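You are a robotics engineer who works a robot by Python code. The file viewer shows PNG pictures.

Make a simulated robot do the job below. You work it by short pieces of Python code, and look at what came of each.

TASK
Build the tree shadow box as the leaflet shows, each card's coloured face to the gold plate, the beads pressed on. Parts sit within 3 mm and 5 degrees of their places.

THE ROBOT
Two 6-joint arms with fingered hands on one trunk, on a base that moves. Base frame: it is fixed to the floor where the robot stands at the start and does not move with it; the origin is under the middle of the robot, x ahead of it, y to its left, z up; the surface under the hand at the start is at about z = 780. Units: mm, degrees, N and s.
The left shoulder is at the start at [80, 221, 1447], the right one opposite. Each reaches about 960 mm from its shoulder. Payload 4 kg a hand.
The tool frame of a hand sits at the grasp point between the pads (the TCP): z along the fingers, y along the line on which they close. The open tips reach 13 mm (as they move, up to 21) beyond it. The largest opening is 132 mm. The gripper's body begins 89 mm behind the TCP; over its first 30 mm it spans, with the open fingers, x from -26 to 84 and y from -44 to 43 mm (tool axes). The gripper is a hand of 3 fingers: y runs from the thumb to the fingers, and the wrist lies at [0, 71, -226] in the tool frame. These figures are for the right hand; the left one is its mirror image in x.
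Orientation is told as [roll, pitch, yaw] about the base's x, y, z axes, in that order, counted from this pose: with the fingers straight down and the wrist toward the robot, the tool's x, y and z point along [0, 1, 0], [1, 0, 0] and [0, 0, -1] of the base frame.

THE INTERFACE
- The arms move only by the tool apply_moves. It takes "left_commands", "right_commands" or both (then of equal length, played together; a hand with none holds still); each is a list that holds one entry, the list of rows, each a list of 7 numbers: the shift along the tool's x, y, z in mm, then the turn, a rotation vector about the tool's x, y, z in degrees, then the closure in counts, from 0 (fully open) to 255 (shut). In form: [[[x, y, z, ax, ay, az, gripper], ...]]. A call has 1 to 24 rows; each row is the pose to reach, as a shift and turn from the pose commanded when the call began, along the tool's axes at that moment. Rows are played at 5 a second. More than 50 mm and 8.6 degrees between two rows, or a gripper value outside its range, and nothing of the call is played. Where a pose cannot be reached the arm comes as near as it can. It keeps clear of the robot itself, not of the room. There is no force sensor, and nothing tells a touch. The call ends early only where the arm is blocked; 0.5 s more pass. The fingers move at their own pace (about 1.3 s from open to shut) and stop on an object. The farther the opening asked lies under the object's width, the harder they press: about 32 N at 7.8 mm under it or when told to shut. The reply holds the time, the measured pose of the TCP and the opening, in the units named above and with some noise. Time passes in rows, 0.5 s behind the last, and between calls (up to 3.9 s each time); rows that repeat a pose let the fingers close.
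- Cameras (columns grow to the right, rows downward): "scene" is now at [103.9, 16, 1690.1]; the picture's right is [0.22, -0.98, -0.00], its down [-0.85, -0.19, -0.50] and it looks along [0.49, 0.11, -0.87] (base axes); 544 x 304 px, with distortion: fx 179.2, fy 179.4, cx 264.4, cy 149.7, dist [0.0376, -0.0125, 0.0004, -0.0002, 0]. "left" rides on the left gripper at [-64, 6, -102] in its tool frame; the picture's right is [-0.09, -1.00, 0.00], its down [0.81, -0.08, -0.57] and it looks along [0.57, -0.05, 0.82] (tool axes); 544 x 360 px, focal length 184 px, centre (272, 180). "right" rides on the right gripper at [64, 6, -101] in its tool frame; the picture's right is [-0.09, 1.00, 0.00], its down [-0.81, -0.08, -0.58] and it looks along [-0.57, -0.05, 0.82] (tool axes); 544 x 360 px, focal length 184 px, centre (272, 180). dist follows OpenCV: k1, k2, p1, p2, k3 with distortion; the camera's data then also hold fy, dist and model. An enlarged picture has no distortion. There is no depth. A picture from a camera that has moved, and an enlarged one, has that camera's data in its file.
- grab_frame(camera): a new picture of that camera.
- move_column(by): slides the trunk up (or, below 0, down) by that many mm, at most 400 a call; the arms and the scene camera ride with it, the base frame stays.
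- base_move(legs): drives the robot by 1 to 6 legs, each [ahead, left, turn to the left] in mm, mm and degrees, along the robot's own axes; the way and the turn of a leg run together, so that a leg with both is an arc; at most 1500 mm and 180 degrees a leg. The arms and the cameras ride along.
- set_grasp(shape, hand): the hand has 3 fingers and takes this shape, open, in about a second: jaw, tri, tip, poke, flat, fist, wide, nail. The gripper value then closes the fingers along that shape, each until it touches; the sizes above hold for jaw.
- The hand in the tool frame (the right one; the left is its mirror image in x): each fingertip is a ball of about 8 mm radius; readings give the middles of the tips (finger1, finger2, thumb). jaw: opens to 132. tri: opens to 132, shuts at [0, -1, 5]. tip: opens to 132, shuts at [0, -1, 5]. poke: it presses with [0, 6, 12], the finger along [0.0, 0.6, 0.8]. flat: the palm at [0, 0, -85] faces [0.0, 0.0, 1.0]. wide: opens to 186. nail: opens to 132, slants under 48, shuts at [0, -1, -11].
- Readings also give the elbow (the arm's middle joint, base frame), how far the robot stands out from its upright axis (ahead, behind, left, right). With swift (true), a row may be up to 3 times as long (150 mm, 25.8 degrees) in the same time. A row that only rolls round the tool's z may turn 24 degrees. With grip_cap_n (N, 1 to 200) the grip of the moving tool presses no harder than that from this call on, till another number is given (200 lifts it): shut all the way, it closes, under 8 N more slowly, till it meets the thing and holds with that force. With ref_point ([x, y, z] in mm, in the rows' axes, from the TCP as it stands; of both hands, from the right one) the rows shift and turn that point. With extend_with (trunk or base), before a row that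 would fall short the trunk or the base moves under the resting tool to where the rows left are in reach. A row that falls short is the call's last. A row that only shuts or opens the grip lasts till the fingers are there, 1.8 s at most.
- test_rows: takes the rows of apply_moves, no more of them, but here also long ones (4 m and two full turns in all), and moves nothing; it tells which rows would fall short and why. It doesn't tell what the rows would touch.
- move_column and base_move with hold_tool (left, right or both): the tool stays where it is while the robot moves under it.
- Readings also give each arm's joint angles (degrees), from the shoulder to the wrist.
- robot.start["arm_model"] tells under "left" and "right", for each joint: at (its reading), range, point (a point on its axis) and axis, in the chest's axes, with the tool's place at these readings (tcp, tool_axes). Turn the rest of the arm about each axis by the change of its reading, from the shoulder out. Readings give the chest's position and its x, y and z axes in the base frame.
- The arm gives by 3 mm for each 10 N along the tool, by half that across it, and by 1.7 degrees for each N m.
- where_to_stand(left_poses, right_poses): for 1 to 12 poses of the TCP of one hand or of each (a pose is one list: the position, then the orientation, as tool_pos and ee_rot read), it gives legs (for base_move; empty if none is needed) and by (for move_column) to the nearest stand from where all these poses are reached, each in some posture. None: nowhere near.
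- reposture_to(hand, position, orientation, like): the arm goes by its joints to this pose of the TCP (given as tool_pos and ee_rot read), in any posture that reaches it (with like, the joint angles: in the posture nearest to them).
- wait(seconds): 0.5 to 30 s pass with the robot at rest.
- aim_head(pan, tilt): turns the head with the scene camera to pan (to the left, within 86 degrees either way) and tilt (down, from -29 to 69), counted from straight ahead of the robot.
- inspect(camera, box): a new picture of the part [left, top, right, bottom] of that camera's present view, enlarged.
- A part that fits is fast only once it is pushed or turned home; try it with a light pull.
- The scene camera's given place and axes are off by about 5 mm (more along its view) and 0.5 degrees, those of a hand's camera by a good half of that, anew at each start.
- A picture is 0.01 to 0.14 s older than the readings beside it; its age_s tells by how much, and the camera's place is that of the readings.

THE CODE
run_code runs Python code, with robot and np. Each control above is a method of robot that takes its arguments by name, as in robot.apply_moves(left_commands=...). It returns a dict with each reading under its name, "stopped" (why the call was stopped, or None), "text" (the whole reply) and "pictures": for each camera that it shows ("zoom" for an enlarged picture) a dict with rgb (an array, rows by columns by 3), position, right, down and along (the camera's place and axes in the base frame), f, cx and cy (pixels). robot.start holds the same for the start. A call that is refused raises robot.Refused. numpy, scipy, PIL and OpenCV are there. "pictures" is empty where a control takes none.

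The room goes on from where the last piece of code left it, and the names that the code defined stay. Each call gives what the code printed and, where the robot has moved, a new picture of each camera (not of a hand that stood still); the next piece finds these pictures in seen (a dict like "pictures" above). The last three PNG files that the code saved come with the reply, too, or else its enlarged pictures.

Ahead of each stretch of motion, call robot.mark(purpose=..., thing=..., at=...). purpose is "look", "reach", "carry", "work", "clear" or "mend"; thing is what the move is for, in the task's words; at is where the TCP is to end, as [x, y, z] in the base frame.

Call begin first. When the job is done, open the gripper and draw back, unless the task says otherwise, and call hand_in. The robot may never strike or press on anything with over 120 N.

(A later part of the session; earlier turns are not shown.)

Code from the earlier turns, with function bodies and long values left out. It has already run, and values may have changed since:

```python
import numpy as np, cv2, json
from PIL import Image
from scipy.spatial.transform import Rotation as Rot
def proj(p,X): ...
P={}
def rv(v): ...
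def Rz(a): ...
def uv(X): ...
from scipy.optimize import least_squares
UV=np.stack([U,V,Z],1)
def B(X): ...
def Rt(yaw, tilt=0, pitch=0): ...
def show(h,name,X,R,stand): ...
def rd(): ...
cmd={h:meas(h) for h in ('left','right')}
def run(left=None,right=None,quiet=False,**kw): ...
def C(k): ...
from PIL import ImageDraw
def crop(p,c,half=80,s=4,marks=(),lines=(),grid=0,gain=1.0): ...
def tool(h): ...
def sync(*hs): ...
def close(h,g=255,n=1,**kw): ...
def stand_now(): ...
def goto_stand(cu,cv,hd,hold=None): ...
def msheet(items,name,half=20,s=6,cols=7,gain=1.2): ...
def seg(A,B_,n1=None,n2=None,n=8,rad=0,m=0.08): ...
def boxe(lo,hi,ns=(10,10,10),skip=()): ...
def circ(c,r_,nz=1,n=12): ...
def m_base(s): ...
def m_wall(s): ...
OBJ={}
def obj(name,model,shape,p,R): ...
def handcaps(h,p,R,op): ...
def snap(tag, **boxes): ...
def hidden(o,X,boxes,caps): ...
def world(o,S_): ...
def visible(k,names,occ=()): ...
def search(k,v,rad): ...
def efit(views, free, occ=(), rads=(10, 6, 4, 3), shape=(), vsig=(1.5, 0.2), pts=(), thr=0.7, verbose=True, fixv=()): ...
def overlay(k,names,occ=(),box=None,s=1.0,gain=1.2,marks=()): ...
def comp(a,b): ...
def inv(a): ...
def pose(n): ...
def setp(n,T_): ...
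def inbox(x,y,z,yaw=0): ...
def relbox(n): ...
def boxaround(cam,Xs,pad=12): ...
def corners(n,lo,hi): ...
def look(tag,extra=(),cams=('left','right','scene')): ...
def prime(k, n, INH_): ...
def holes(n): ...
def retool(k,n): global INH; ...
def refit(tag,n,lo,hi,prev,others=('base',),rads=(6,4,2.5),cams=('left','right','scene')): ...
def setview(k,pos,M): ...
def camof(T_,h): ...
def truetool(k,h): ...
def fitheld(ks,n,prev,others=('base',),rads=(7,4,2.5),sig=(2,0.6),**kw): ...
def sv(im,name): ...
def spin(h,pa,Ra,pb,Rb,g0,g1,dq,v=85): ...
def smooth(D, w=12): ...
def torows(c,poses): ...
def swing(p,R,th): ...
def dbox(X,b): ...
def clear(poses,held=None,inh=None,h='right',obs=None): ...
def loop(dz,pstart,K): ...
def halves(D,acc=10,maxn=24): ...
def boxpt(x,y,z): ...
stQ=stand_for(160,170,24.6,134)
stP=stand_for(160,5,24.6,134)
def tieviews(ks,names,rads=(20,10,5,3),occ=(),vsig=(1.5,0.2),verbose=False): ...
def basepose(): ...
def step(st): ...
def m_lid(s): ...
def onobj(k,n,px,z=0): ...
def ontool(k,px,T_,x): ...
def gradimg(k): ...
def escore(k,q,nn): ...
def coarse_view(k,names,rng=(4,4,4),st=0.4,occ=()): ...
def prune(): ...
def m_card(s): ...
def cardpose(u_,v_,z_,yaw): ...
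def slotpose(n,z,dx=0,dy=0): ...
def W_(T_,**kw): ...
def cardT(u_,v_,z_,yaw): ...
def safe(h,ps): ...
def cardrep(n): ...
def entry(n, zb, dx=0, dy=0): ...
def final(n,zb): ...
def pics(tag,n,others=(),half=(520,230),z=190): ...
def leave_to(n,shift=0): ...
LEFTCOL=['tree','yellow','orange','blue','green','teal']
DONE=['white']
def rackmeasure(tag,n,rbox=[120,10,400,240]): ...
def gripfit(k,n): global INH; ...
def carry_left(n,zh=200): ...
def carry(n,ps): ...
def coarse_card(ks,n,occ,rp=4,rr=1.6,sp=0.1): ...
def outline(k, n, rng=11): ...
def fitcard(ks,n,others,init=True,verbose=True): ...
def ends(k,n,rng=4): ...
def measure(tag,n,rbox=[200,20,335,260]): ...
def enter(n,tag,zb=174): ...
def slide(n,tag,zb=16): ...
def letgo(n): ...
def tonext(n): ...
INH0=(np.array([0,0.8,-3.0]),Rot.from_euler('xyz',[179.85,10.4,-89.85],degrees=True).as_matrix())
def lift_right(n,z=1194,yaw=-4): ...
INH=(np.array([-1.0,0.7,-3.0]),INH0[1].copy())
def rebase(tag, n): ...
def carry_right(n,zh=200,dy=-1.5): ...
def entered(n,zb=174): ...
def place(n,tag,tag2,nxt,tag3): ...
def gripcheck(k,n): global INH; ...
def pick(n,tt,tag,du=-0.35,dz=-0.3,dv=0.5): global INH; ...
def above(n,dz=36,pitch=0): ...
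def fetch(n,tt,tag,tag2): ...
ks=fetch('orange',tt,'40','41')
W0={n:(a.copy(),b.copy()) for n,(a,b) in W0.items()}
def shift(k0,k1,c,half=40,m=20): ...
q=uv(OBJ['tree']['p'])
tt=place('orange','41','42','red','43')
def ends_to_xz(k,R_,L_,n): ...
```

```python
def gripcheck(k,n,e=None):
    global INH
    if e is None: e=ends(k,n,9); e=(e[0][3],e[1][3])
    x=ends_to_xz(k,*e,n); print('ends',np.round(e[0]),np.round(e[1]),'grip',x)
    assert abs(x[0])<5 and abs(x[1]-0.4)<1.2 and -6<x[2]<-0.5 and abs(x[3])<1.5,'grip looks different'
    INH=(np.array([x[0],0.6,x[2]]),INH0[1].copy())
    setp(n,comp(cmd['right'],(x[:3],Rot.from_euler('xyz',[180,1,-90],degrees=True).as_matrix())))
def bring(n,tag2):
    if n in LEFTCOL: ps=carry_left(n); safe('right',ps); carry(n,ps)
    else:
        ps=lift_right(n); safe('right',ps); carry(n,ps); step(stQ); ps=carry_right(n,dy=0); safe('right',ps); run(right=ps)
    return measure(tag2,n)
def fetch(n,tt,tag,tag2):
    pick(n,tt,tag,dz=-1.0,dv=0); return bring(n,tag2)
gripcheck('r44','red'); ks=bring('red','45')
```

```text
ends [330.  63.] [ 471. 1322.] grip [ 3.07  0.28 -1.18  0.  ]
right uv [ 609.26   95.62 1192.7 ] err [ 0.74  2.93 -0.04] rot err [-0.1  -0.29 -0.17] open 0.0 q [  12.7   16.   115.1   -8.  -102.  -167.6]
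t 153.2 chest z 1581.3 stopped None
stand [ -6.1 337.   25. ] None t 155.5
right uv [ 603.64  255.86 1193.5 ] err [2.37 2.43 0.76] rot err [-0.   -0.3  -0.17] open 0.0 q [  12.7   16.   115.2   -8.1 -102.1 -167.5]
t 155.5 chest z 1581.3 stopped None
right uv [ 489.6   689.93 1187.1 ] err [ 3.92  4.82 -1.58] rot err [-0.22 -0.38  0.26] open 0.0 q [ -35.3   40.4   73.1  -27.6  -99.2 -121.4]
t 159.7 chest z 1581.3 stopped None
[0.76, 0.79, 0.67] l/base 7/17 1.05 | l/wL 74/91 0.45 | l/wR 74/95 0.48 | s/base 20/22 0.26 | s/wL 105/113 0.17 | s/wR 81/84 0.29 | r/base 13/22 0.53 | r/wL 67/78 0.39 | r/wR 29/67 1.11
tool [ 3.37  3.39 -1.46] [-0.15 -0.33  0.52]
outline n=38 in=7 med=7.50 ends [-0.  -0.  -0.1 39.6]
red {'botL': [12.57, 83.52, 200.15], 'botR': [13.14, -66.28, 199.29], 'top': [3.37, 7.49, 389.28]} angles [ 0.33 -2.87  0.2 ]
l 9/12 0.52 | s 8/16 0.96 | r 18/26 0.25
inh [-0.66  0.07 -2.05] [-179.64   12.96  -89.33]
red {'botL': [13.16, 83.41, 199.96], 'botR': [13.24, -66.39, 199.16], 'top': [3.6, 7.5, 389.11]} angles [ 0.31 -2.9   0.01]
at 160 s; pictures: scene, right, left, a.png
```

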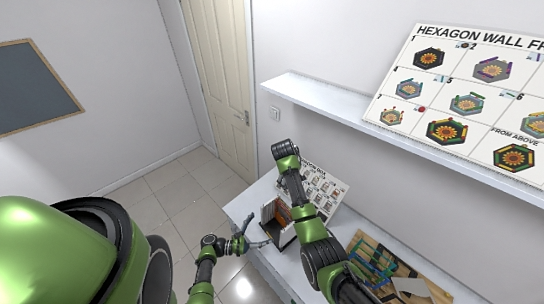

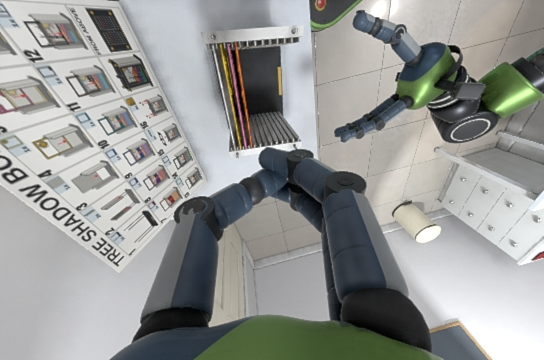

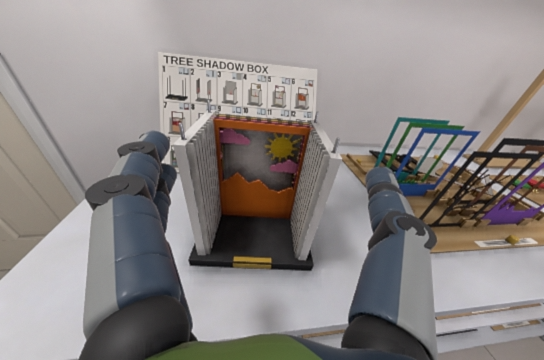

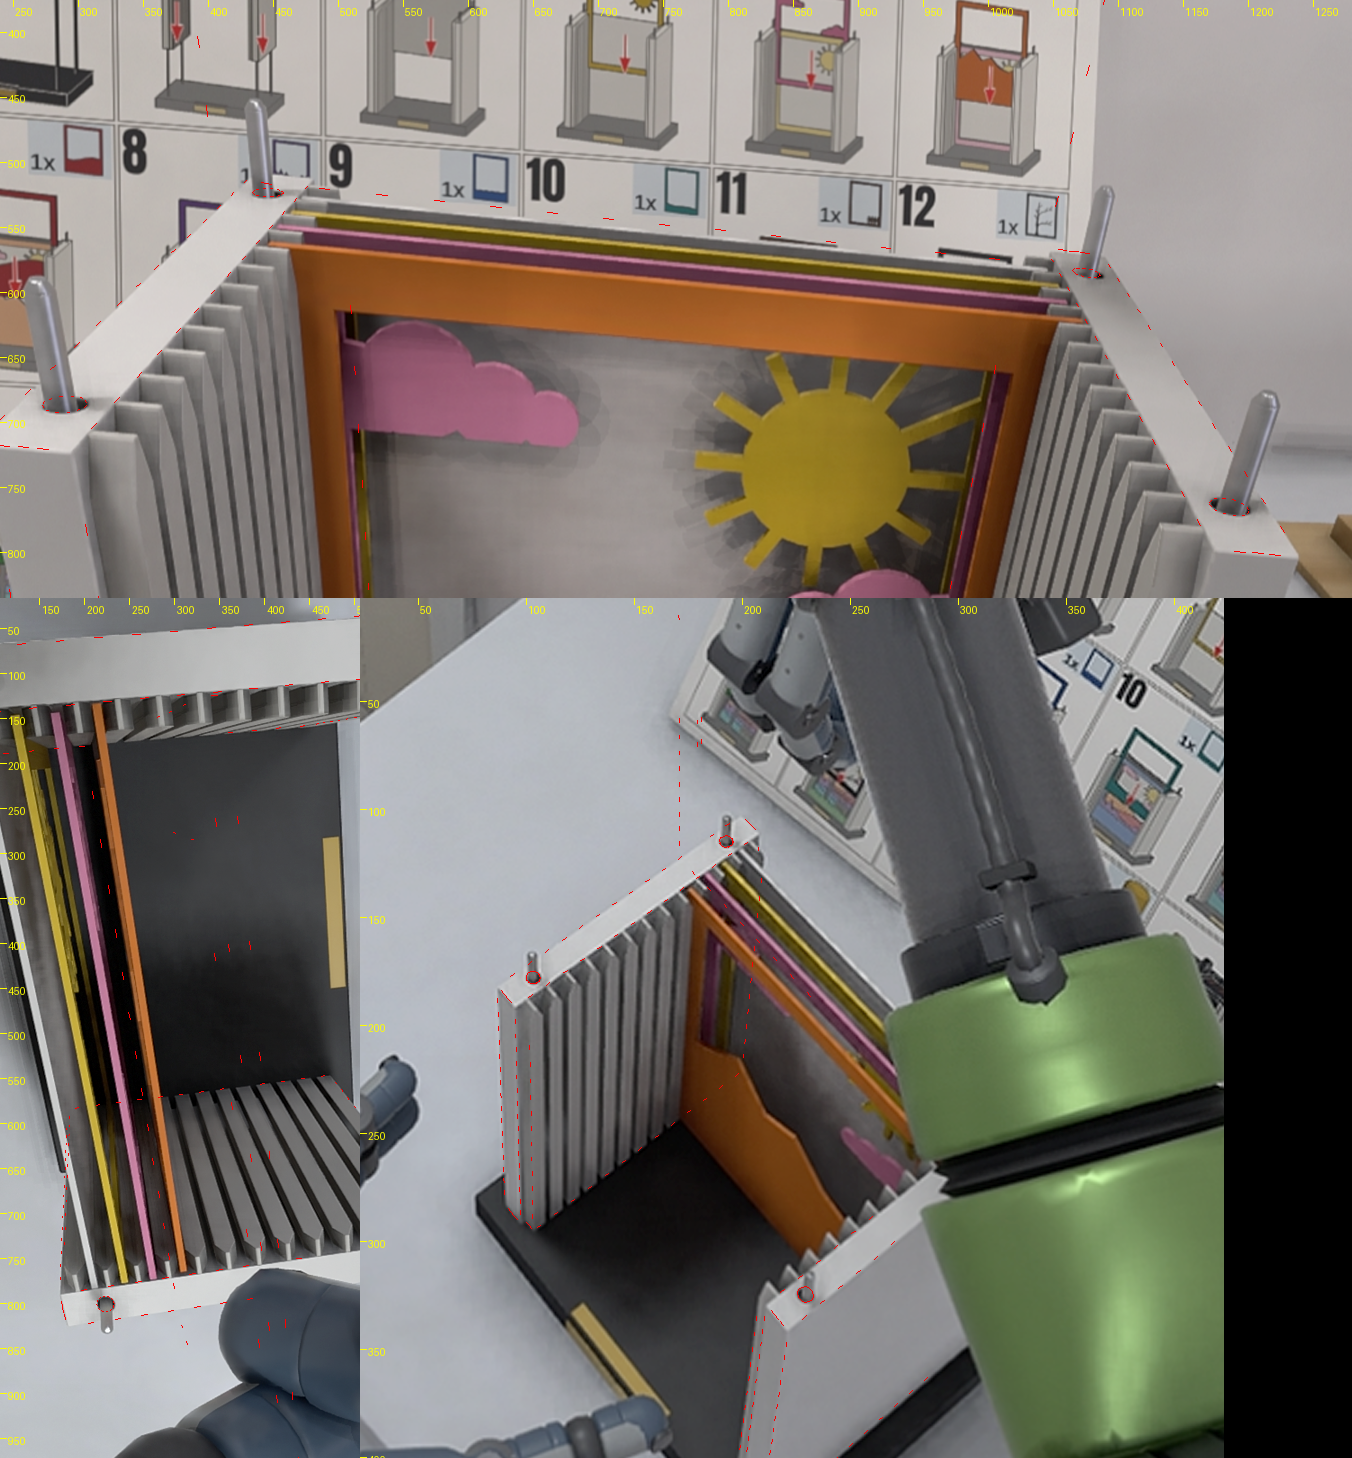

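```python
prune()
ks=snap('46',scene=[330,215,500,304],left=[330,90,544,270])
sv(crop(P['s46'],np.array(P['s46']['rgb'].shape[1::-1])/2,np.array(P['s46']['rgb'].shape[1::-1])/2,1.5,grid=50,gain=1.3),'a.png')
sv(crop(P['l46'],np.array(P['l46']['rgb'].shape[1::-1])/2,np.array(P['l46']['rgb'].shape[1::-1])/2,1.3,grid=50,gain=1.3),'b.png')
print(rd()['right_fingertips'])
```

```text
[[12.3, 0.3, 2.2], [-11.1, 1.1, 2.4], [0.3, 2.1, -2.0]]
at 160 s; pictures: a.png, b.png
```

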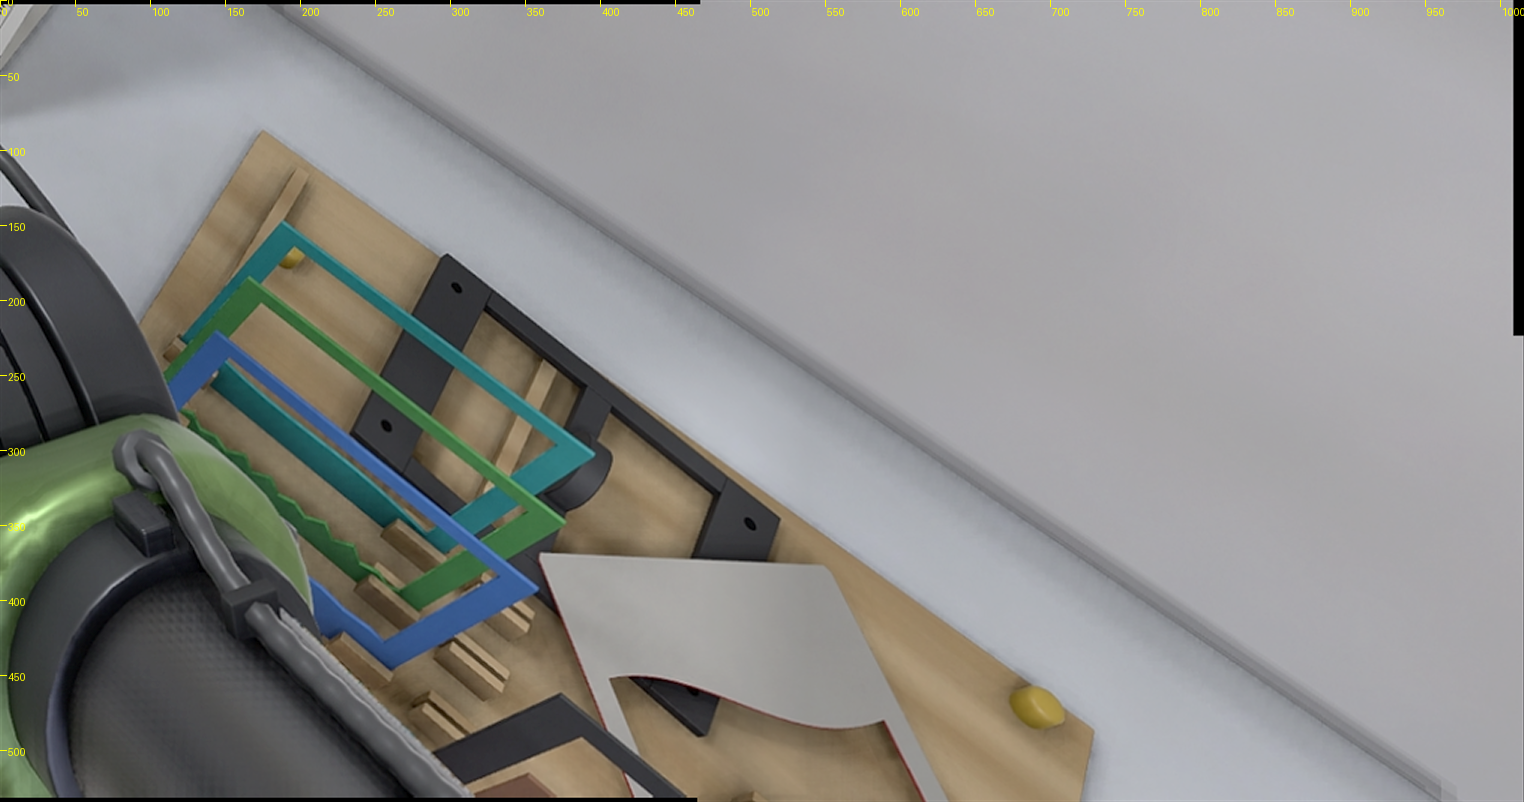

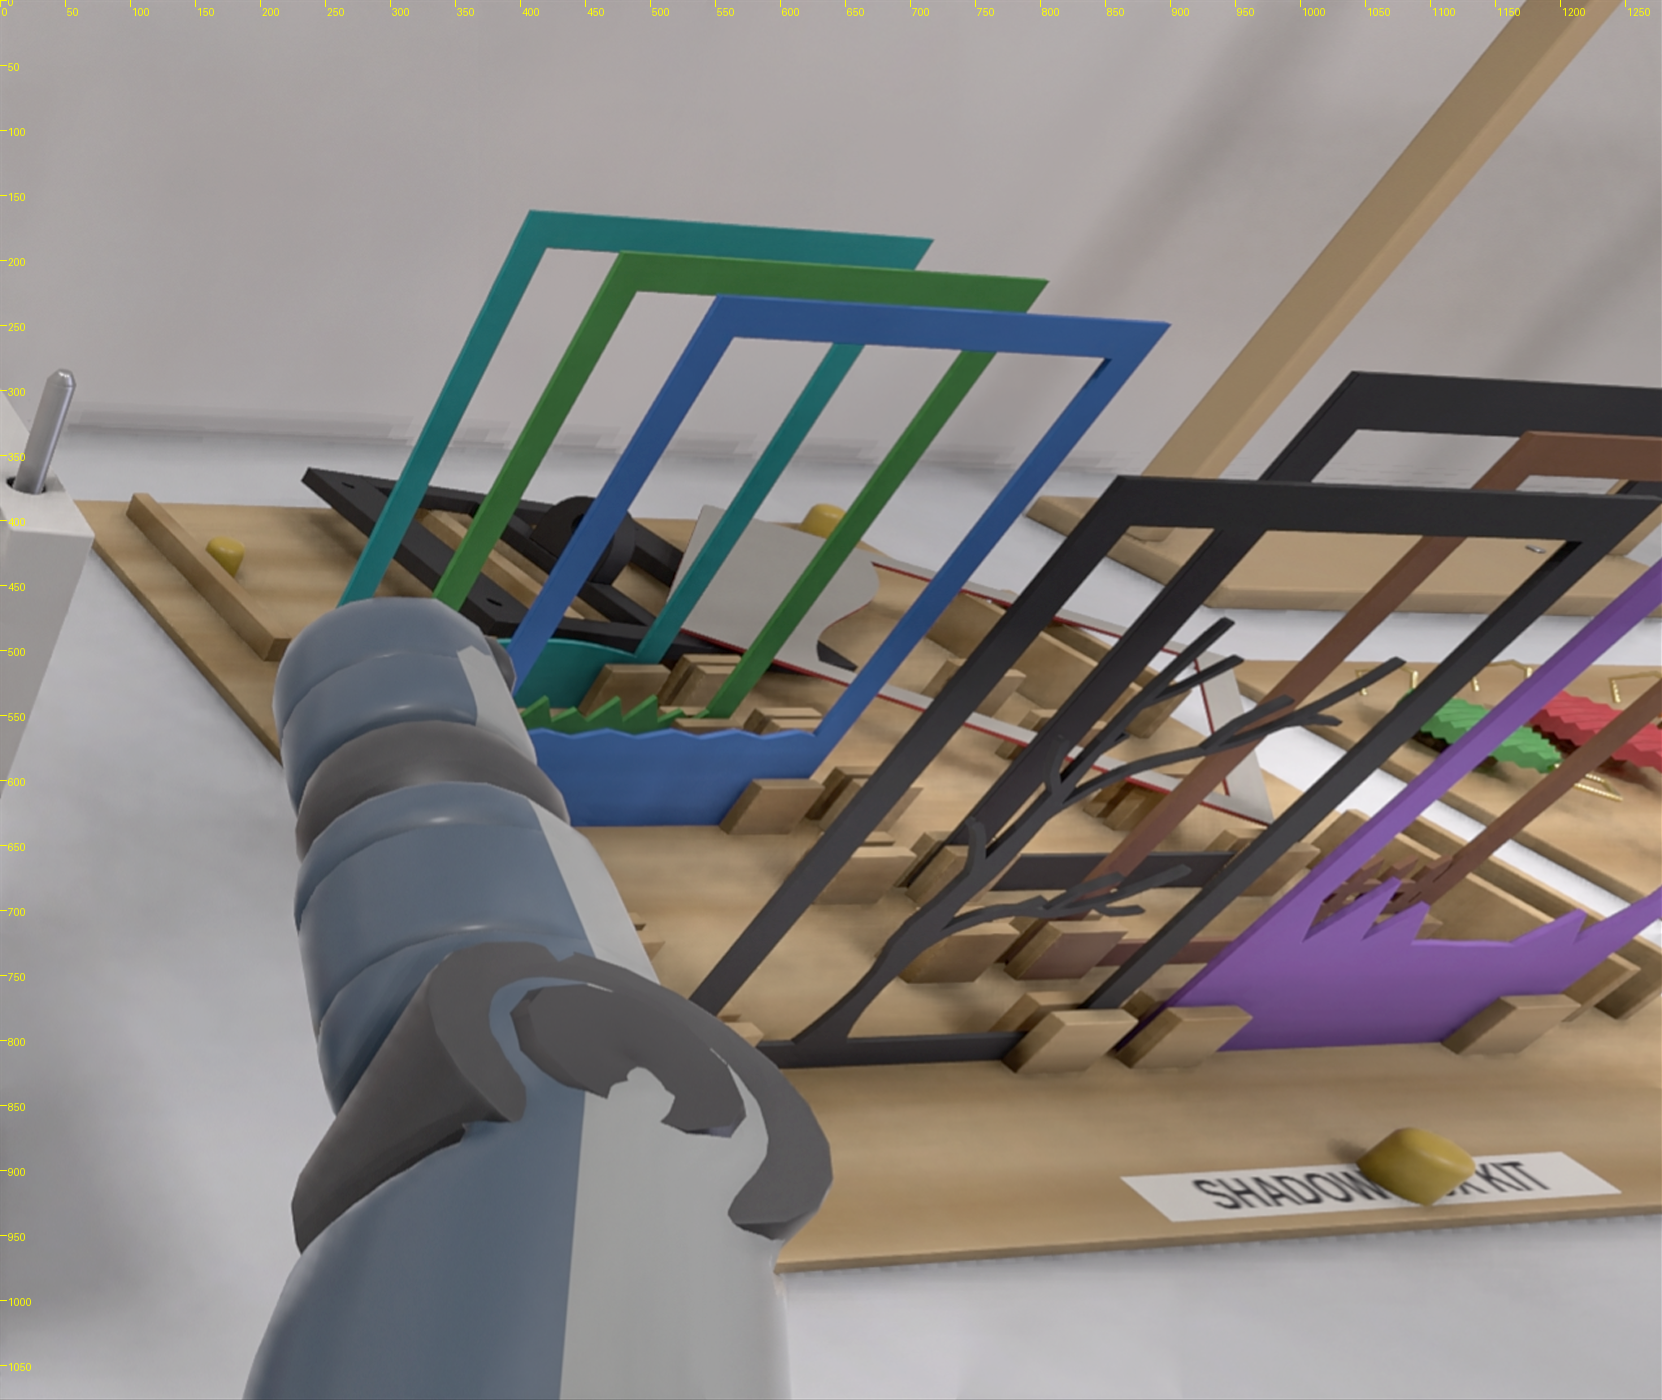

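```python
rack=['tree','blue','green','teal','purple','brown','black']
for k in ks: print(k,coarse_view(k,['blue','green','teal','lid']+(['tree','purple'] if k[0]=='l' else []),rng=(6,6,6),st=0.6))
tieviews(['s46'],['blue','green','teal','lid'],rads=(6,4,3),vsig=(3,.3),verbose=True); tieviews(['l46'],['blue','green','teal','tree','purple','black'],rads=(6,4,3),vsig=(3,.3),verbose=True)
setp('red',(B([570,-30,795]),UV@Rz(30)@rv([0,-90,0])))
pts=[('s46','red',(1,74,-189),(360,369)),('s46','red',(1,-74,-189),(552,377)),('l46','red',(1,-74,-189),(542,388)),('l46','red',(1,-75,0),(951,506)),('l46','red',(1,75,0),(979,634))]
efit({'s46':['red'],'l46':['red']},{'red':(100,40)},pts=pts,rads=(),fixv=ks)
for nm,X in dict(botL=(0,75,-190),botR=(0,-75,-190),topL=(0,75,0),topR=(0,-75,0)).items(): print(nm,uv(OBJ['red']['p']+OBJ['red']['R']@np.array(X,float)))
sv(overlay('s46',['red','lid','teal','green','blue','black'],s=1.5),'a.png'); sv(overlay('l46',['red','lid']+rack,s=1.3),'b.png')
```

```text
s46 (array([ 3.6, -0.6, -4.2]), 0.86, 0.52)
l46 (array([-1.2, -0. ,  0.6]), 0.81, 0.37)
s46/blue n=92 in=70 med=0.55 | s46/green n=100 in=93 med=0.17 | s46/teal n=116 in=110 med=0.31 | s46/lid n=105 in=93 med=0.20
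s46 [ 2.37 -0.57  2.27 -0.13 -0.13 -0.07]
l46/blue n=96 in=55 med=0.85 | l46/green n=98 in=66 med=0.69 | l46/teal n=100 in=65 med=0.78 | l46/tree n=89 in=77 med=0.32 | l46/purple n=34 in=14 med=1.27 | l46/black n=80 in=47 med=0.74
l46 [-1.89  1.89  1.11  0.23  0.24 -0.  ]

pts [[-1.5, -1.0], [0.4, 2.2], [1.5, 0.2], [-1.7, -1.3], [0.3, 0.1]]
s46 [ 2.37 -0.57  2.27 -0.13 -0.13 -0.07]
l46 [-1.89  1.89  1.11  0.23  0.24 -0.  ]
red [583.5  -29.86 813.66] [-48.89 -86.76  90.4 ] sd [0.41 0.79 0.22 0.18 0.22 0.26]
botL [676.07 151.94 803.42]
botR [775.48  39.8  809.8 ]
topL [533.79  26.21 810.47]
topR [633.2  -85.93 816.85]
at 160 s; pictures: a.png, b.png
```

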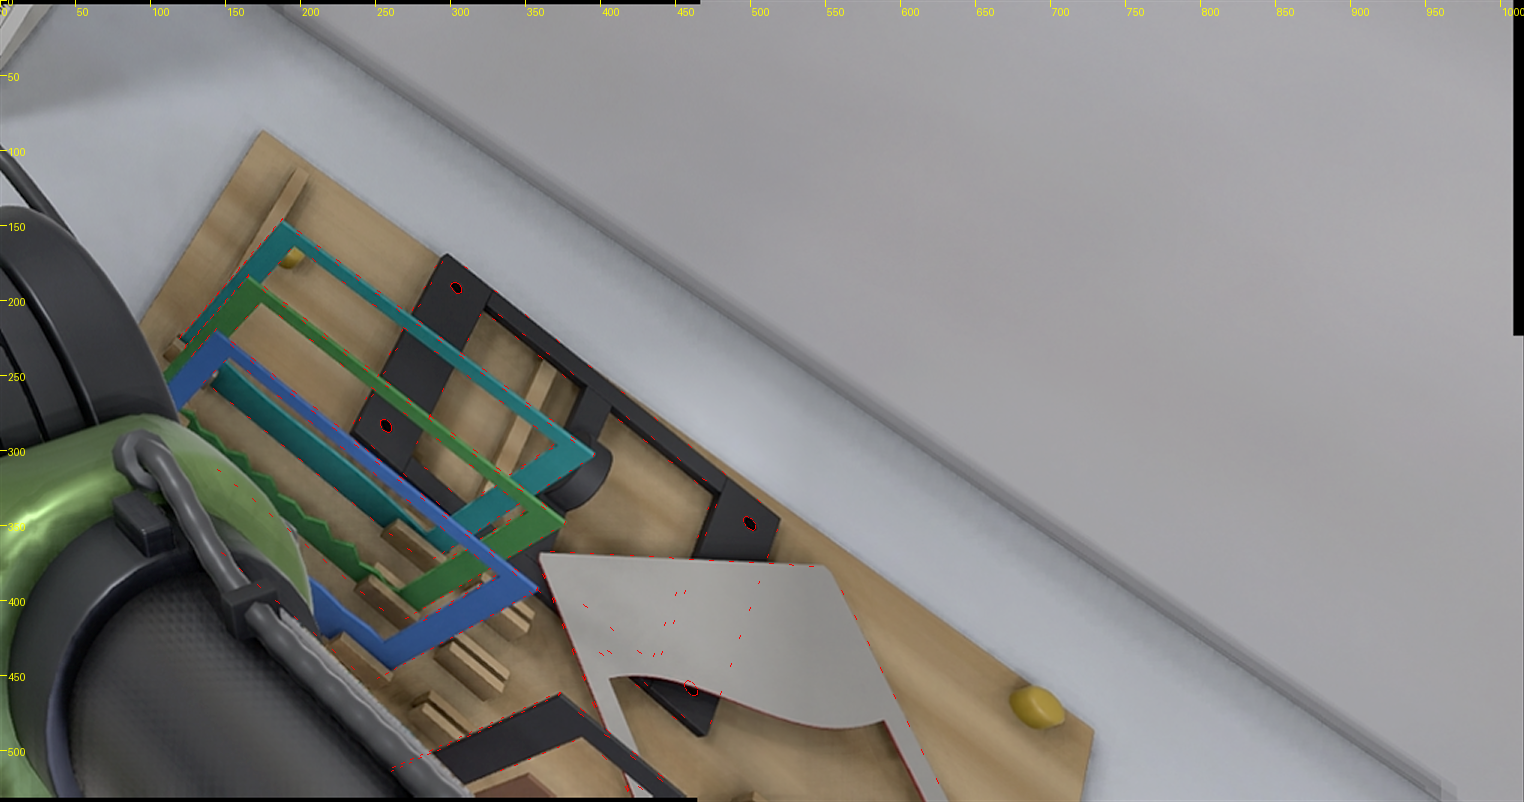

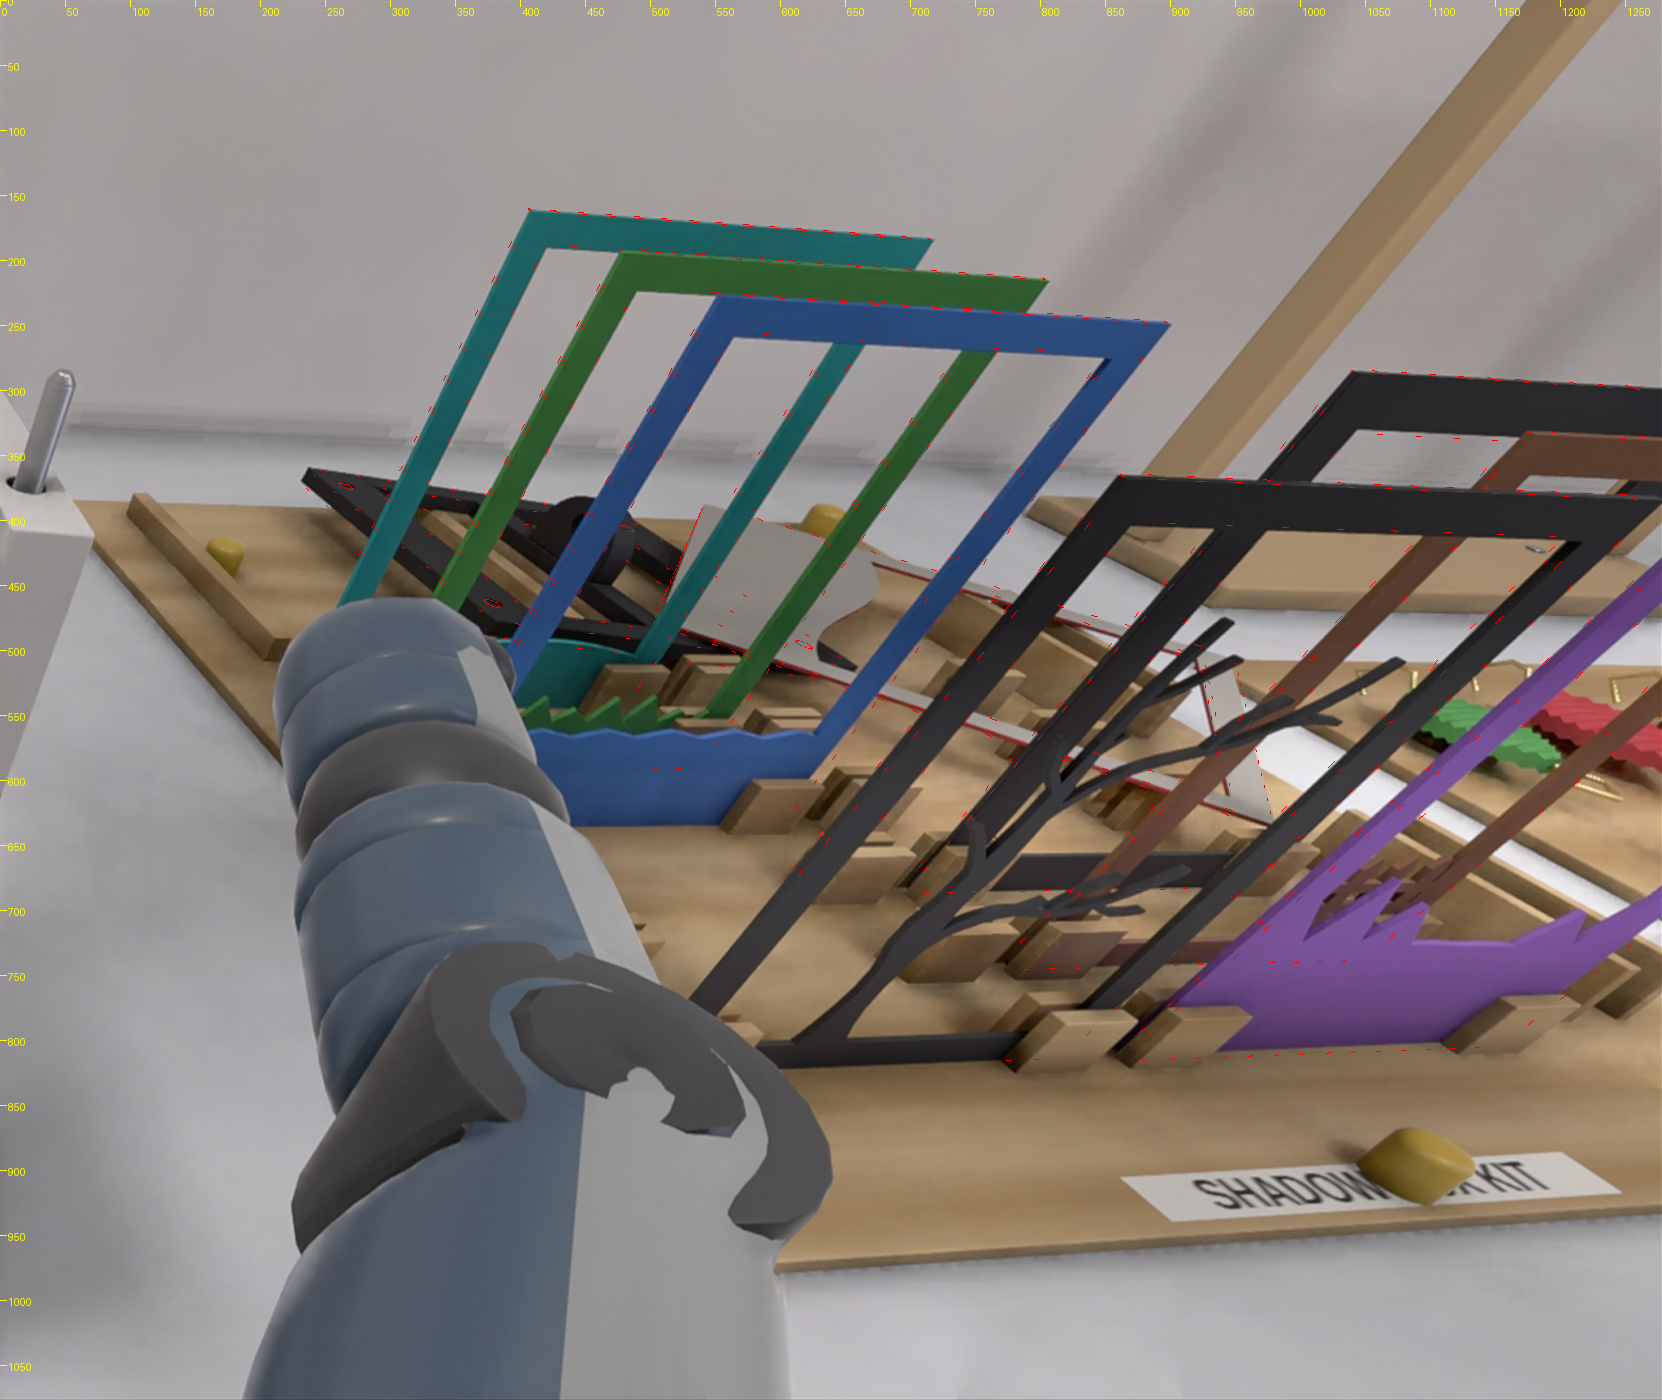

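```python
print([(k,P[k]['rgb'].shape[:2]) for k in P])
tgt=B([570,-40,800])
good=[]
for k in P:
    try:
        c=C(k); q=proj(c,tgt)[0]; H,W=c['rgb'].shape[:2]; d=(tgt-c['position'])@c['along']
        if d>0 and 30<q[0]<W-30 and 30<q[1]<H-30: good.append((k,round(c['f']/d,2),np.round(uv(c['position']))))
    except Exception as e: pass
print(good)
```

```text
[('s0', (1023, 1258)), ('r0', (1240, 1720)), ('l0', (1380, 1496)), ('sb', (420, 834)), ('sh', (318, 1200)), ('l0b', (1080, 600)), ('sh2', (509, 630)), ('s1', (1106, 1286)), ('so', (564, 693)), ('r1', (808, 1613)), ('r2', (1273, 1871)), ('l2', (1722, 1916)), ('r3', (1647, 1796)), ('l3', (1280, 1440)), ('s3', (1072, 1104)), ('r3z', (551, 544)), ('r4', (1522, 1547)), ('r5', (1376, 717)), ('r6', (1376, 717)), ('l6', (1077, 717)), ('r6w', (1167, 1853)), ('r6f', (540, 1200)), ('tmp_scene', (304, 544)), ('tmp_left', (360, 544)), ('tmp_right', (360, 544)), ('l7', (1615, 1584)), ('r7', (1376, 1494)), ('s7', (715, 715)), ('l8', (1662, 2134)), ('r8', (1434, 1048)), ('s8', (679, 543)), ('l9', (1662, 2086)), ('r9', (1459, 1040)), ('s9', (676, 543)), ('l10', (1662, 1865)), ('r10', (1442, 1107)), ('s10', (652, 543)), ('l11', (1173, 1440)), ('r11', (1866, 2138)), ('s11', (536, 543)), ('r12', (1914, 1494)), ('l12', (1436, 1375)), ('r13', (1495, 717)), ('l14', (1662, 2367)), ('r14', (1394, 1167)), ('s14', (521, 543)), ('l15', (1662, 2319)), ('r15', (1417, 1226)), ('s15', (521, 543)), ('l16', (1662, 2319)), ('r16', (1412, 1177)), ('s16', (521, 543)), ('l17', (1662, 2267)), ('r17', (1406, 1159)), ('s17', (521, 543)), ('l18', (1662, 2002)), ('r18', (1411, 1255)), ('s18', (521, 543)), ('l19', (1179, 1448)), ('r19', (1806, 1980)), ('s19', (521, 543)), ('l20', (1093, 1256)), ('s20', (518, 543)), ('r21', (1256, 2152)), ('l21', (1196, 806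)), ('r22', (1554, 1494)), ('l22', (1196, 806)), ('r23', (1614, 717)), ('l23', (509, 717)), ('r24', (1614, 717)), ('r25', (1675, 777)), ('l26', (1537, 1422)), ('s26', (536, 543)), ('r26', (1436, 807)), ('l27', (1280, 1412)), ('s27', (518, 543)), ('r27', (1436, 807)), ('l28', (1644, 1412)), ('s28', (606, 544)), ('r28', (1794, 1255)), ('r29', (1376, 1673)), ('r30', (1436, 807)), ('l31', (1435, 1424)), ('s31', (521, 543)), ('r31', (1436, 807)), ('l32', (1345, 1424)), ('s32', (518, 543)), ('r32', (1436, 807)), ('l33', (1280, 1418)), ('r34', (1376, 1673)), ('r35', (1436, 807)), ('l36', (1183, 1465)), ('l37', (1519, 1464)), ('s37', (521, 544)), ('r37', (1436, 807)), ('l38', (1364, 1464)), ('s38', (518, 544)), ('r38', (1436, 807)), ('r39', (1376, 1673)), ('r40', (1436, 807)), ('l41', (1537, 1472)), ('s41', (518, 544)), ('r41', (1436, 807)), ('l42', (1363, 1472)), ('s42', (518, 544)), ('r42', (1436, 807)), ('r43', (1376, 1673)), ('r44', (1436, 807)), ('l45', (1513, 1438)), ('s45', (520, 544)), ('r45', (1436, 807)), ('s46', (535, 1016)), ('l46', (1077, 1279))]
[('s0', np.float64(1.11), array([  90.,   39., 1700.])), ('r0', np.float64(1.98), array([ 644.,  209., 1091.])), ('s1', np.float64(1.25), array([  98.,   54., 1721.])), ('r1', np.float64(2.95), array([ 643.,  209., 1091.])), ('r2', np.float64(2.23), array([ 644.,  209., 1140.])), ('r3', np.float64(2.51), array([ 693.,  -49., 1145.])), ('l3', np.float64(1.46), array([ 340.,  284., 1201.])), ('s3', np.float64(1.19), array([  96.,   52., 1772.])), ('r4', np.float64(2.98), array([ 697.,  -42., 1082.])), ('r5', np.float64(3.6), array([ 697.,  -43., 1080.])), ('r6', np.float64(2.13), array([ 694.,  -44., 1305.])), ('r6w', np.float64(2.13), array([ 695.,  -43., 1305.])), ('r12', np.float64(3.31), array([ 435.,  -31., 1111.])), ('r13',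 np.float64(3.71), array([ 432.,  -31., 1066.])), ('l14', np.float64(1.99), array([ 234.,  711., 1076.])), ('l15', np.float64(1.99), array([ 234.,  711., 1076.])), ('l16', np.float64(1.99), array([ 234.,  711., 1076.])), ('l17', np.float64(1.99), array([ 234.,  711., 1076.])), ('l21', np.float64(1.9), array([ 209.,  743., 1077.])), ('l22', np.float64(2.1), array([ 233.,  547., 1077.])), ('l46', np.float64(1.99), array([ 234.,  711., 1074.]))]
at 160 s; pictures: none, as the robot has not moved
```

```python
def ortho(k,z,ur=(330,830),vr=(-300,200),s=1.6,lines=(),gain=1.2):
    c=C(k); us=np.arange(ur[1],ur[0],-1/s); vs=np.arange(vr[1],vr[0],-1/s); Uu,Vv=np.meshgrid(us,vs,indexing='ij')
    X=np.stack([Uu,Vv,np.full_like(Uu,z)],-1).reshape(-1,3)@UV.T; q=proj(c,X).reshape(len(us),len(vs),2).astype(np.float32)
    im=cv2.remap(c['rgb'],q[...,0],q[...,1],cv2.INTER_CUBIC); im=(255*(im/255.)**(1/gain)).astype(np.uint8); I=Image.fromarray(im); d=ImageDraw.Draw(I)
    tf=lambda p:((vr[1]-p[1])*s,(ur[1]-p[0])*s)
    for L,col in lines: d.line([tf(p) for p in L],fill=col)
    st=50 if s<3 else 20
    for u_ in range(-(-ur[0]//st)*st,ur[1],st): d.line([(0,(ur[1]-u_)*s),(8,(ur[1]-u_)*s)],fill='yellow'); d.text((10,(ur[1]-u_)*s-5),str(u_),fill='yellow')
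    for v_ in range(-(-vr[0]//st)*st,vr[1],st): d.line([((vr[1]-v_)*s,0),((vr[1]-v_)*s,8)],fill='yellow'); d.text(((vr[1]-v_)*s+2,8),str(v_),fill='yellow')
    d.text((60,30),k+' z=%g'%z,fill='cyan'); return np.array(I)
redo=[uv(OBJ['red']['p']+OBJ['red']['R']@np.array(X,float)) for X in [(0,75,-190),(0,-75,-190),(0,-75,0),(0,75,0),(0,75,-190)]]
L=[(redo,'red')]
sv(np.vstack([np.hstack([ortho('s1',786,lines=L),ortho('r3',800,lines=L)]),np.hstack([ortho('r12',800,lines=L),ortho('r6w',800,lines=L)])]),'a.png')
```

```text
at 160 s; pictures: a.png
```

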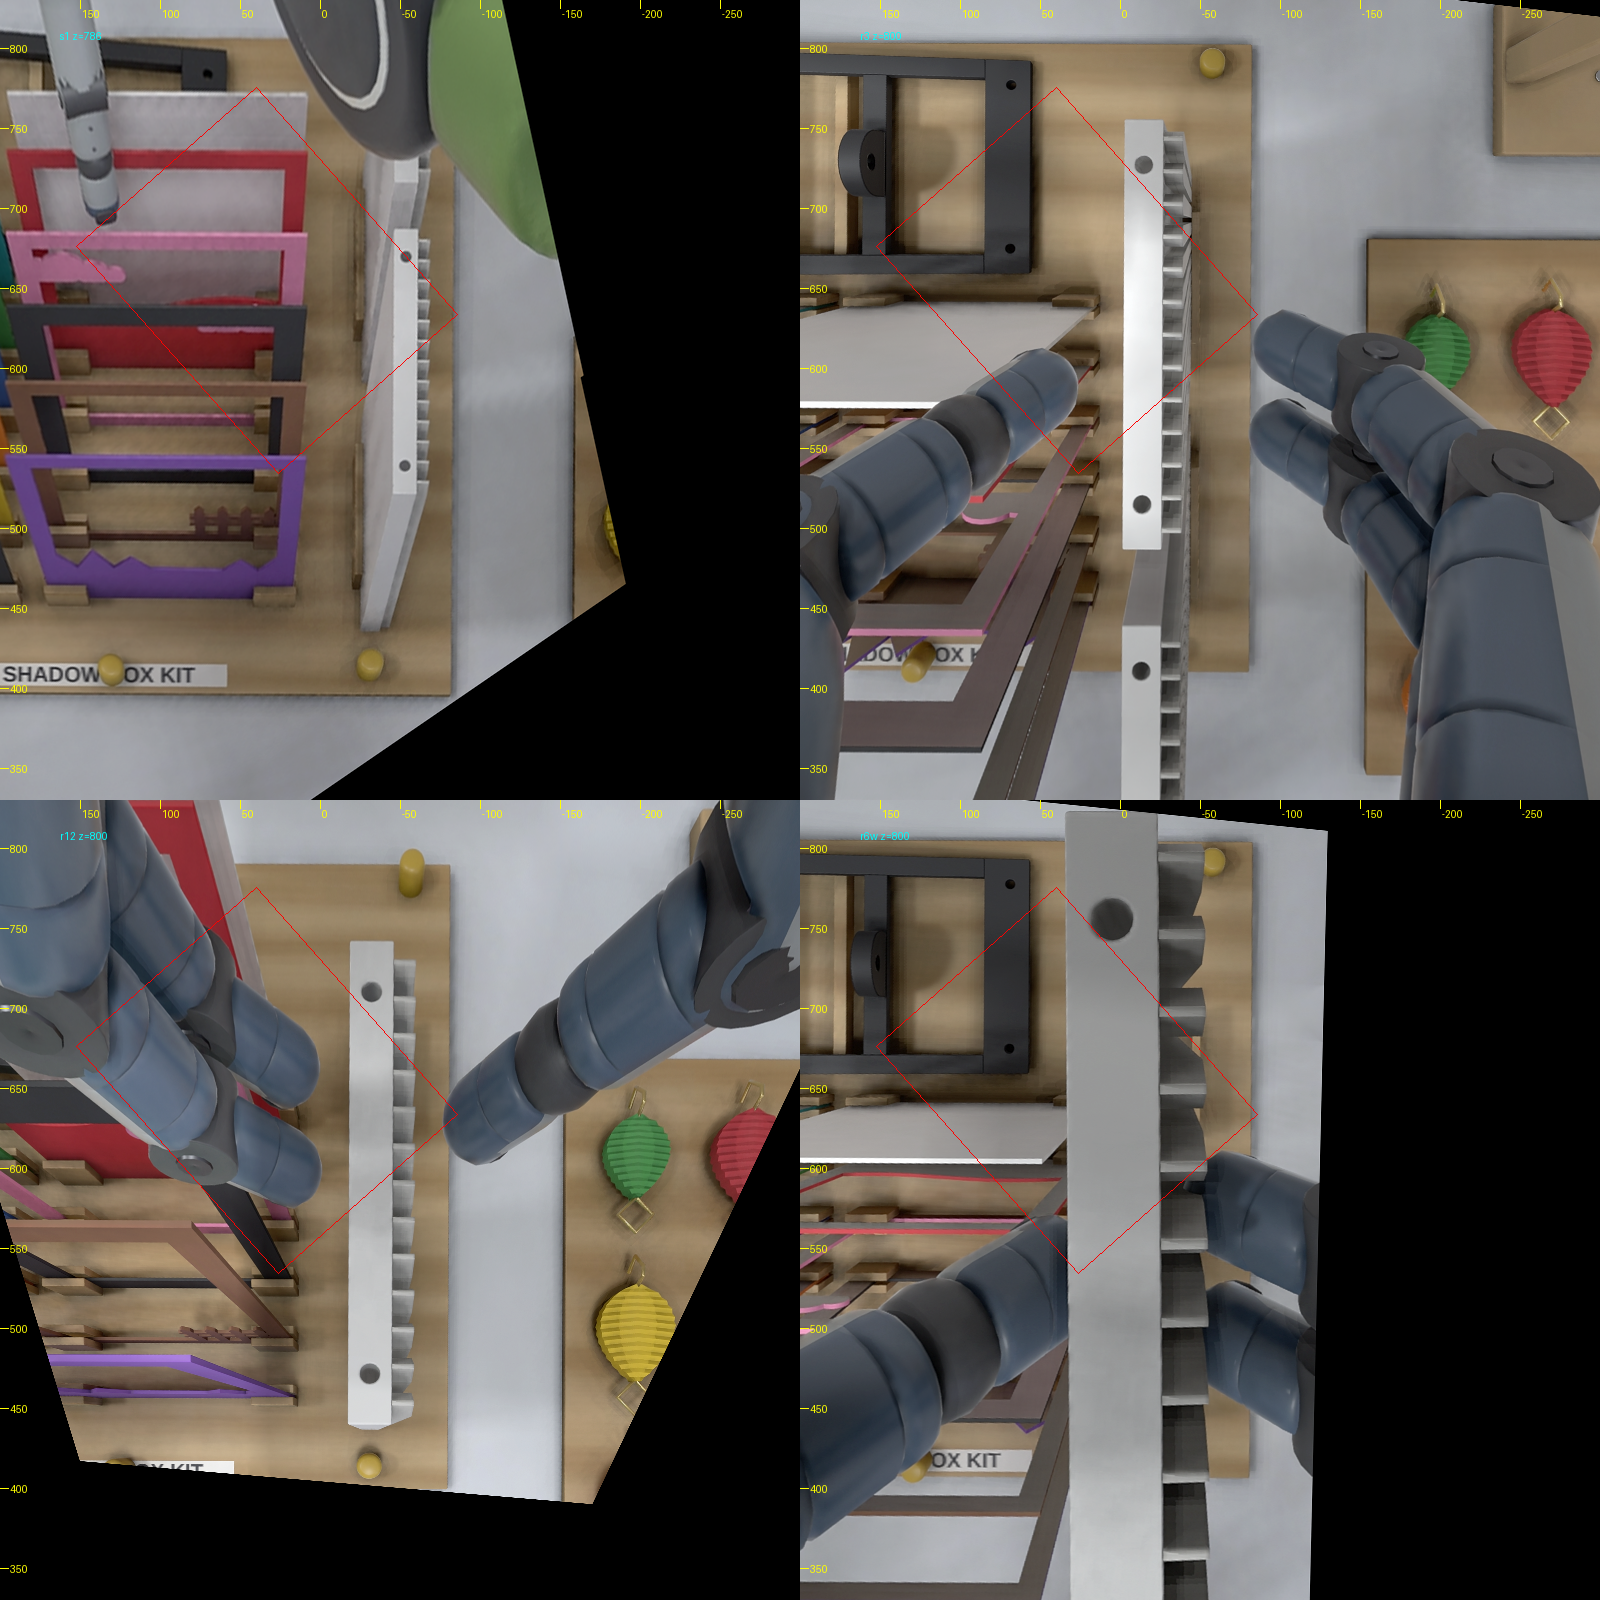

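```python
T_=truetool('r29','right')
for nm,px,x in [('f1 distal',(1170,853),23),('f1 distal rimL',(1088,862),23),('f1 distal rimR',(1254,858),23),('f1 mid',(1437,1017),24),('f1 mid rimL',(1308,1025),24),('f1 mid rimR',(1569,1050),24),('th distal',(715,1060),5),('th mid',(360,1200),11)]:
    print(nm,ontool('r29',px,T_,x))
d_=-OBJ['red']['R'][:,2]; yawd=np.degrees(np.arctan2(uv(d_)[1],uv(d_)[0])); print('yaw',yawd)
for var,yaw,sg in (('thumb up',180+yawd,1),('thumb under',yawd,-1)):
    for s in (1,-1):
        if uv(Rt(yaw,0,s*50)[:,2])[0]>0: sg=s
    for st in (stP,(stP[0],stP[1]-165,24.6,134),(stP[0],stP[1],24.6,0),(stP[0],stP[1]-165,24.6,0),(stP[0],stP[1]-330,24.6,0)):
        print(var,sg,np.round(st))
        show('right','entry',np.array([598,-47,825.]),Rt(yaw,0,sg*52),st)
        show('right','arc',np.array([625,-22,925.]),Rt(yaw,0,sg*52),st)
        show('right','up',np.array([620,-10,1100.]),Rt(yaw-15,0,0),st)
        show('right','carry',np.array([560,60,1190.]),Rt(yaw-48,0,-10 if var=='thumb up' and sg==1 else 0),st)
```

```text
f1 distal [ 23.    26.49 -16.1 ]
f1 distal rimL [ 23.    19.05 -16.57]
f1 distal rimR [ 23.    33.43 -18.29]
f1 mid [ 24.    39.04 -44.73]
f1 mid rimL [ 24.    30.44 -44.6 ]
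f1 mid rimR [ 24.    45.64 -49.23]
th distal [  5.   -18.39 -18.27]
th mid [ 11.   -42.87 -41.85]
yaw 41.46658735024756
thumb up 1 [ -5. 173.  25. 134.]
entry     [598 -47 825] d=753 
arc       [625 -22 925] d=669 [([55, 4, 56, 101, -75, 58], 39), ([55, 4, 56, -79, 75, -122], 39)]
up        [ 620  -10 1100] d=474 [([31, 5, 110, 21, -81, 150], 22), ([31, 5, 110, -159, 81, -30], 4)]
carry     [ 560   60 1190] d=406 [([16, 9, 124, -8, -104, -168], 3), ([16, 9, 124, 172, 104, 12], -8)]
thumb up 1 [ -5.   8.  25. 134.]
entry     [598 -47 825] d=727 
arc       [625 -22 925] d=647 [([26, -3, 65, 119, -51, 50], 44), ([26, -3, 65, -61, 51, -130], 42)]
up        [ 620  -10 1100] d=487 [([8, 8, 107, 6, -76, 171], 1), ([8, 8, 107, -174, 76, -9], -10)]
carry     [ 560   60 1190] d=460 [([-7, 17, 113, -18, -105, -151], 10), ([-7, 17, 113, 162, 105, 29], 2)]
thumb up 1 [ -5. 173.  25.   0.]
entry     [598 -47 825] d=636 [([61, -1, 68, 96, -79, 67], 35), ([61, -1, 68, -84, 79, -113], 35)]
arc       [625 -22 925] d=559 [([55, -5, 90, 93, -72, 85], 43), ([55, -5, 90, -87, 72, -95], 43)]
up        [ 620  -10 1100] d=418 [([31, 16, 121, 21, -102, 158], 13), ([31, 16, 121, -159, 102, -22], 4)]
carry     [ 560   60 1190] d=375 [([16, 26, 130, -10, -126, -172], -12), ([16, 26, 130, 170, 126, 8], -12)]
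thumb up 1 [-5.  8. 25.  0.]
entry     [598 -47 825] d=605 [([32, -10, 78, 111, -53, 60], 53), ([32, -10, 78, -69, 53, -120], 52)]
arc       [625 -22 925] d=532 [([26, -12, 97, 98, -44, 81], 49), ([26, -12, 97, -82, 44, -99], 49)]
up        [ 620  -10 1100] d=432 [([8, 18, 119, 6, -97, 173], -2), ([8, 18, 119, -174, 97, -7], -10)]
carry     [ 560   60 1190] d=432 [([-7, 31, 118, -21, -123, -158], -9), ([-7, 31, 118, 159, 123, 22], -9)]
thumb up 1 [  -5. -157.   25.    0.]
entry     [598 -47 825] d=618 [([-1, -6, 74, 145, -28, 32], 18), ([-1, -6, 74, -35, 28, -148], 23)]
arc       [625 -22 925] d=554 [([-3, -6, 92, 114, -15, 66], 50), ([-3, -6, 92, -66, 15, -114], 55)]
up        [ 620  -10 1100] d=502 [([-11, 27, 104, -6, -91, -173], -2), ([-11, 27, 104, 174, 91, 7], -11)]
carry     [ 560   60 1190] d=537 [([-22, 42, 96, -26, -116, -143], -2), ([-22, 42, 96, 154, 116, 37], -2)]
thumb under -1 [ -5. 173.  25. 134.]
entry     [598 -47 825] d=670 [([47, 7, 55, 13, -57, -71], 53), ([47, 7, 55, -167, 57, 109], -4)]
arc       [625 -22 925] d=600 [([42, 2, 80, 10, -75, -61], 39), ([42, 2, 80, -170, 75, 119], -6)]
up        [ 620  -10 1100] d=583 [([23, 24, 84, -26, -143, -41], -28), ([23, 24, 84, 154, 143, 139], -28)]
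carry     [ 560   60 1190] d=501 [([19, 21, 104, 28, -163, 36], -49), ([19, 21, 104, -152, 163, -144], -49)]
thumb under -1 [ -5.   8.  25. 134.]
entry     [598 -47 825] d=656 [([21, 2, 61, 9, -54, -42], 59), ([21, 2, 61, -171, 54, 138], -8)]
arc       [625 -22 925] d=590 [([17, -1, 82, 7, -72, -35], 43), ([17, -1, 82, -173, 72, 145], -10)]
up        [ 620  -10 1100] d=610 [([5, 29, 76, -8, -145, -12], -30), ([5, 29, 76, 172, 145, 168], -30)]
carry     [ 560   60 1190] d=542 [([0, 27, 95, 43, -151, 63], -36), ([0, 27, 95, -137, 151, -117], -36)]
thumb under -1 [ -5. 173.  25.   0.]
entry     [598 -47 825] d=563 [([47, -2, 89, 11, -82, -65], 32), ([47, -2, 89, -169, 82, 115], -6)]
arc       [625 -22 925] d=504 [([42, 0, 104, 10, -98, -57], 17), ([42, 0, 104, -170, 98, 123], -6)]
up        [ 620  -10 1100] d=537 [([23, 31, 96, -47, -158, -64], -44), ([23, 31, 96, 133, 158, 116], -44)]
carry     [ 560   60 1190] d=473 [([19, 34, 110, 115, -171, 125], -57), ([19, 34, 110, -65, 171, -55], -57)]
thumb under -1 [-5.  8. 25.  0.]
entry     [598 -47 825] d=545 [([21, -6, 94, 7, -78, -38], 36), ([21, -6, 94, -173, 78, 142], -9)]
arc       [625 -22 925] d=493 [([17, -2, 106, 7, -94, -33], 20), ([17, -2, 106, -173, 94, 147], -10)]
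up        [ 620  -10 1100] d=567 [([5, 35, 88, -17, -163, -22], -49), ([5, 35, 88, 163, 163, 158], -49)]
carry     [ 560   60 1190] d=517 [([0, 39, 101, 77, -160, 101], -46), ([0, 39, 101, -103, 160, -79], -46)]
thumb under -1 [  -5. -157.   25.    0.]
entry     [598 -47 825] d=577 [([-5, 1, 86, 3, -76, -13], 39), ([-5, 1, 86, -177, 76, 167], -14)]
arc       [625 -22 925] d=535 [([-6, 6, 96, 2, -91, -11], 23), ([-6, 6, 96, -178, 91, 169], -14)]
up        [ 620  -10 1100] d=639 [([-9, 47, 67, 10, -154, 15], -39), ([-9, 47, 67, -170, 154, -165], -39)]
carry     [ 560   60 1190] d=603 [([-14, 49, 78, 55, -146, 87], -31), ([-14, 49, 78, -125, 146, -93], -31)]
at 160 s; pictures: none, as the robot has not moved
```

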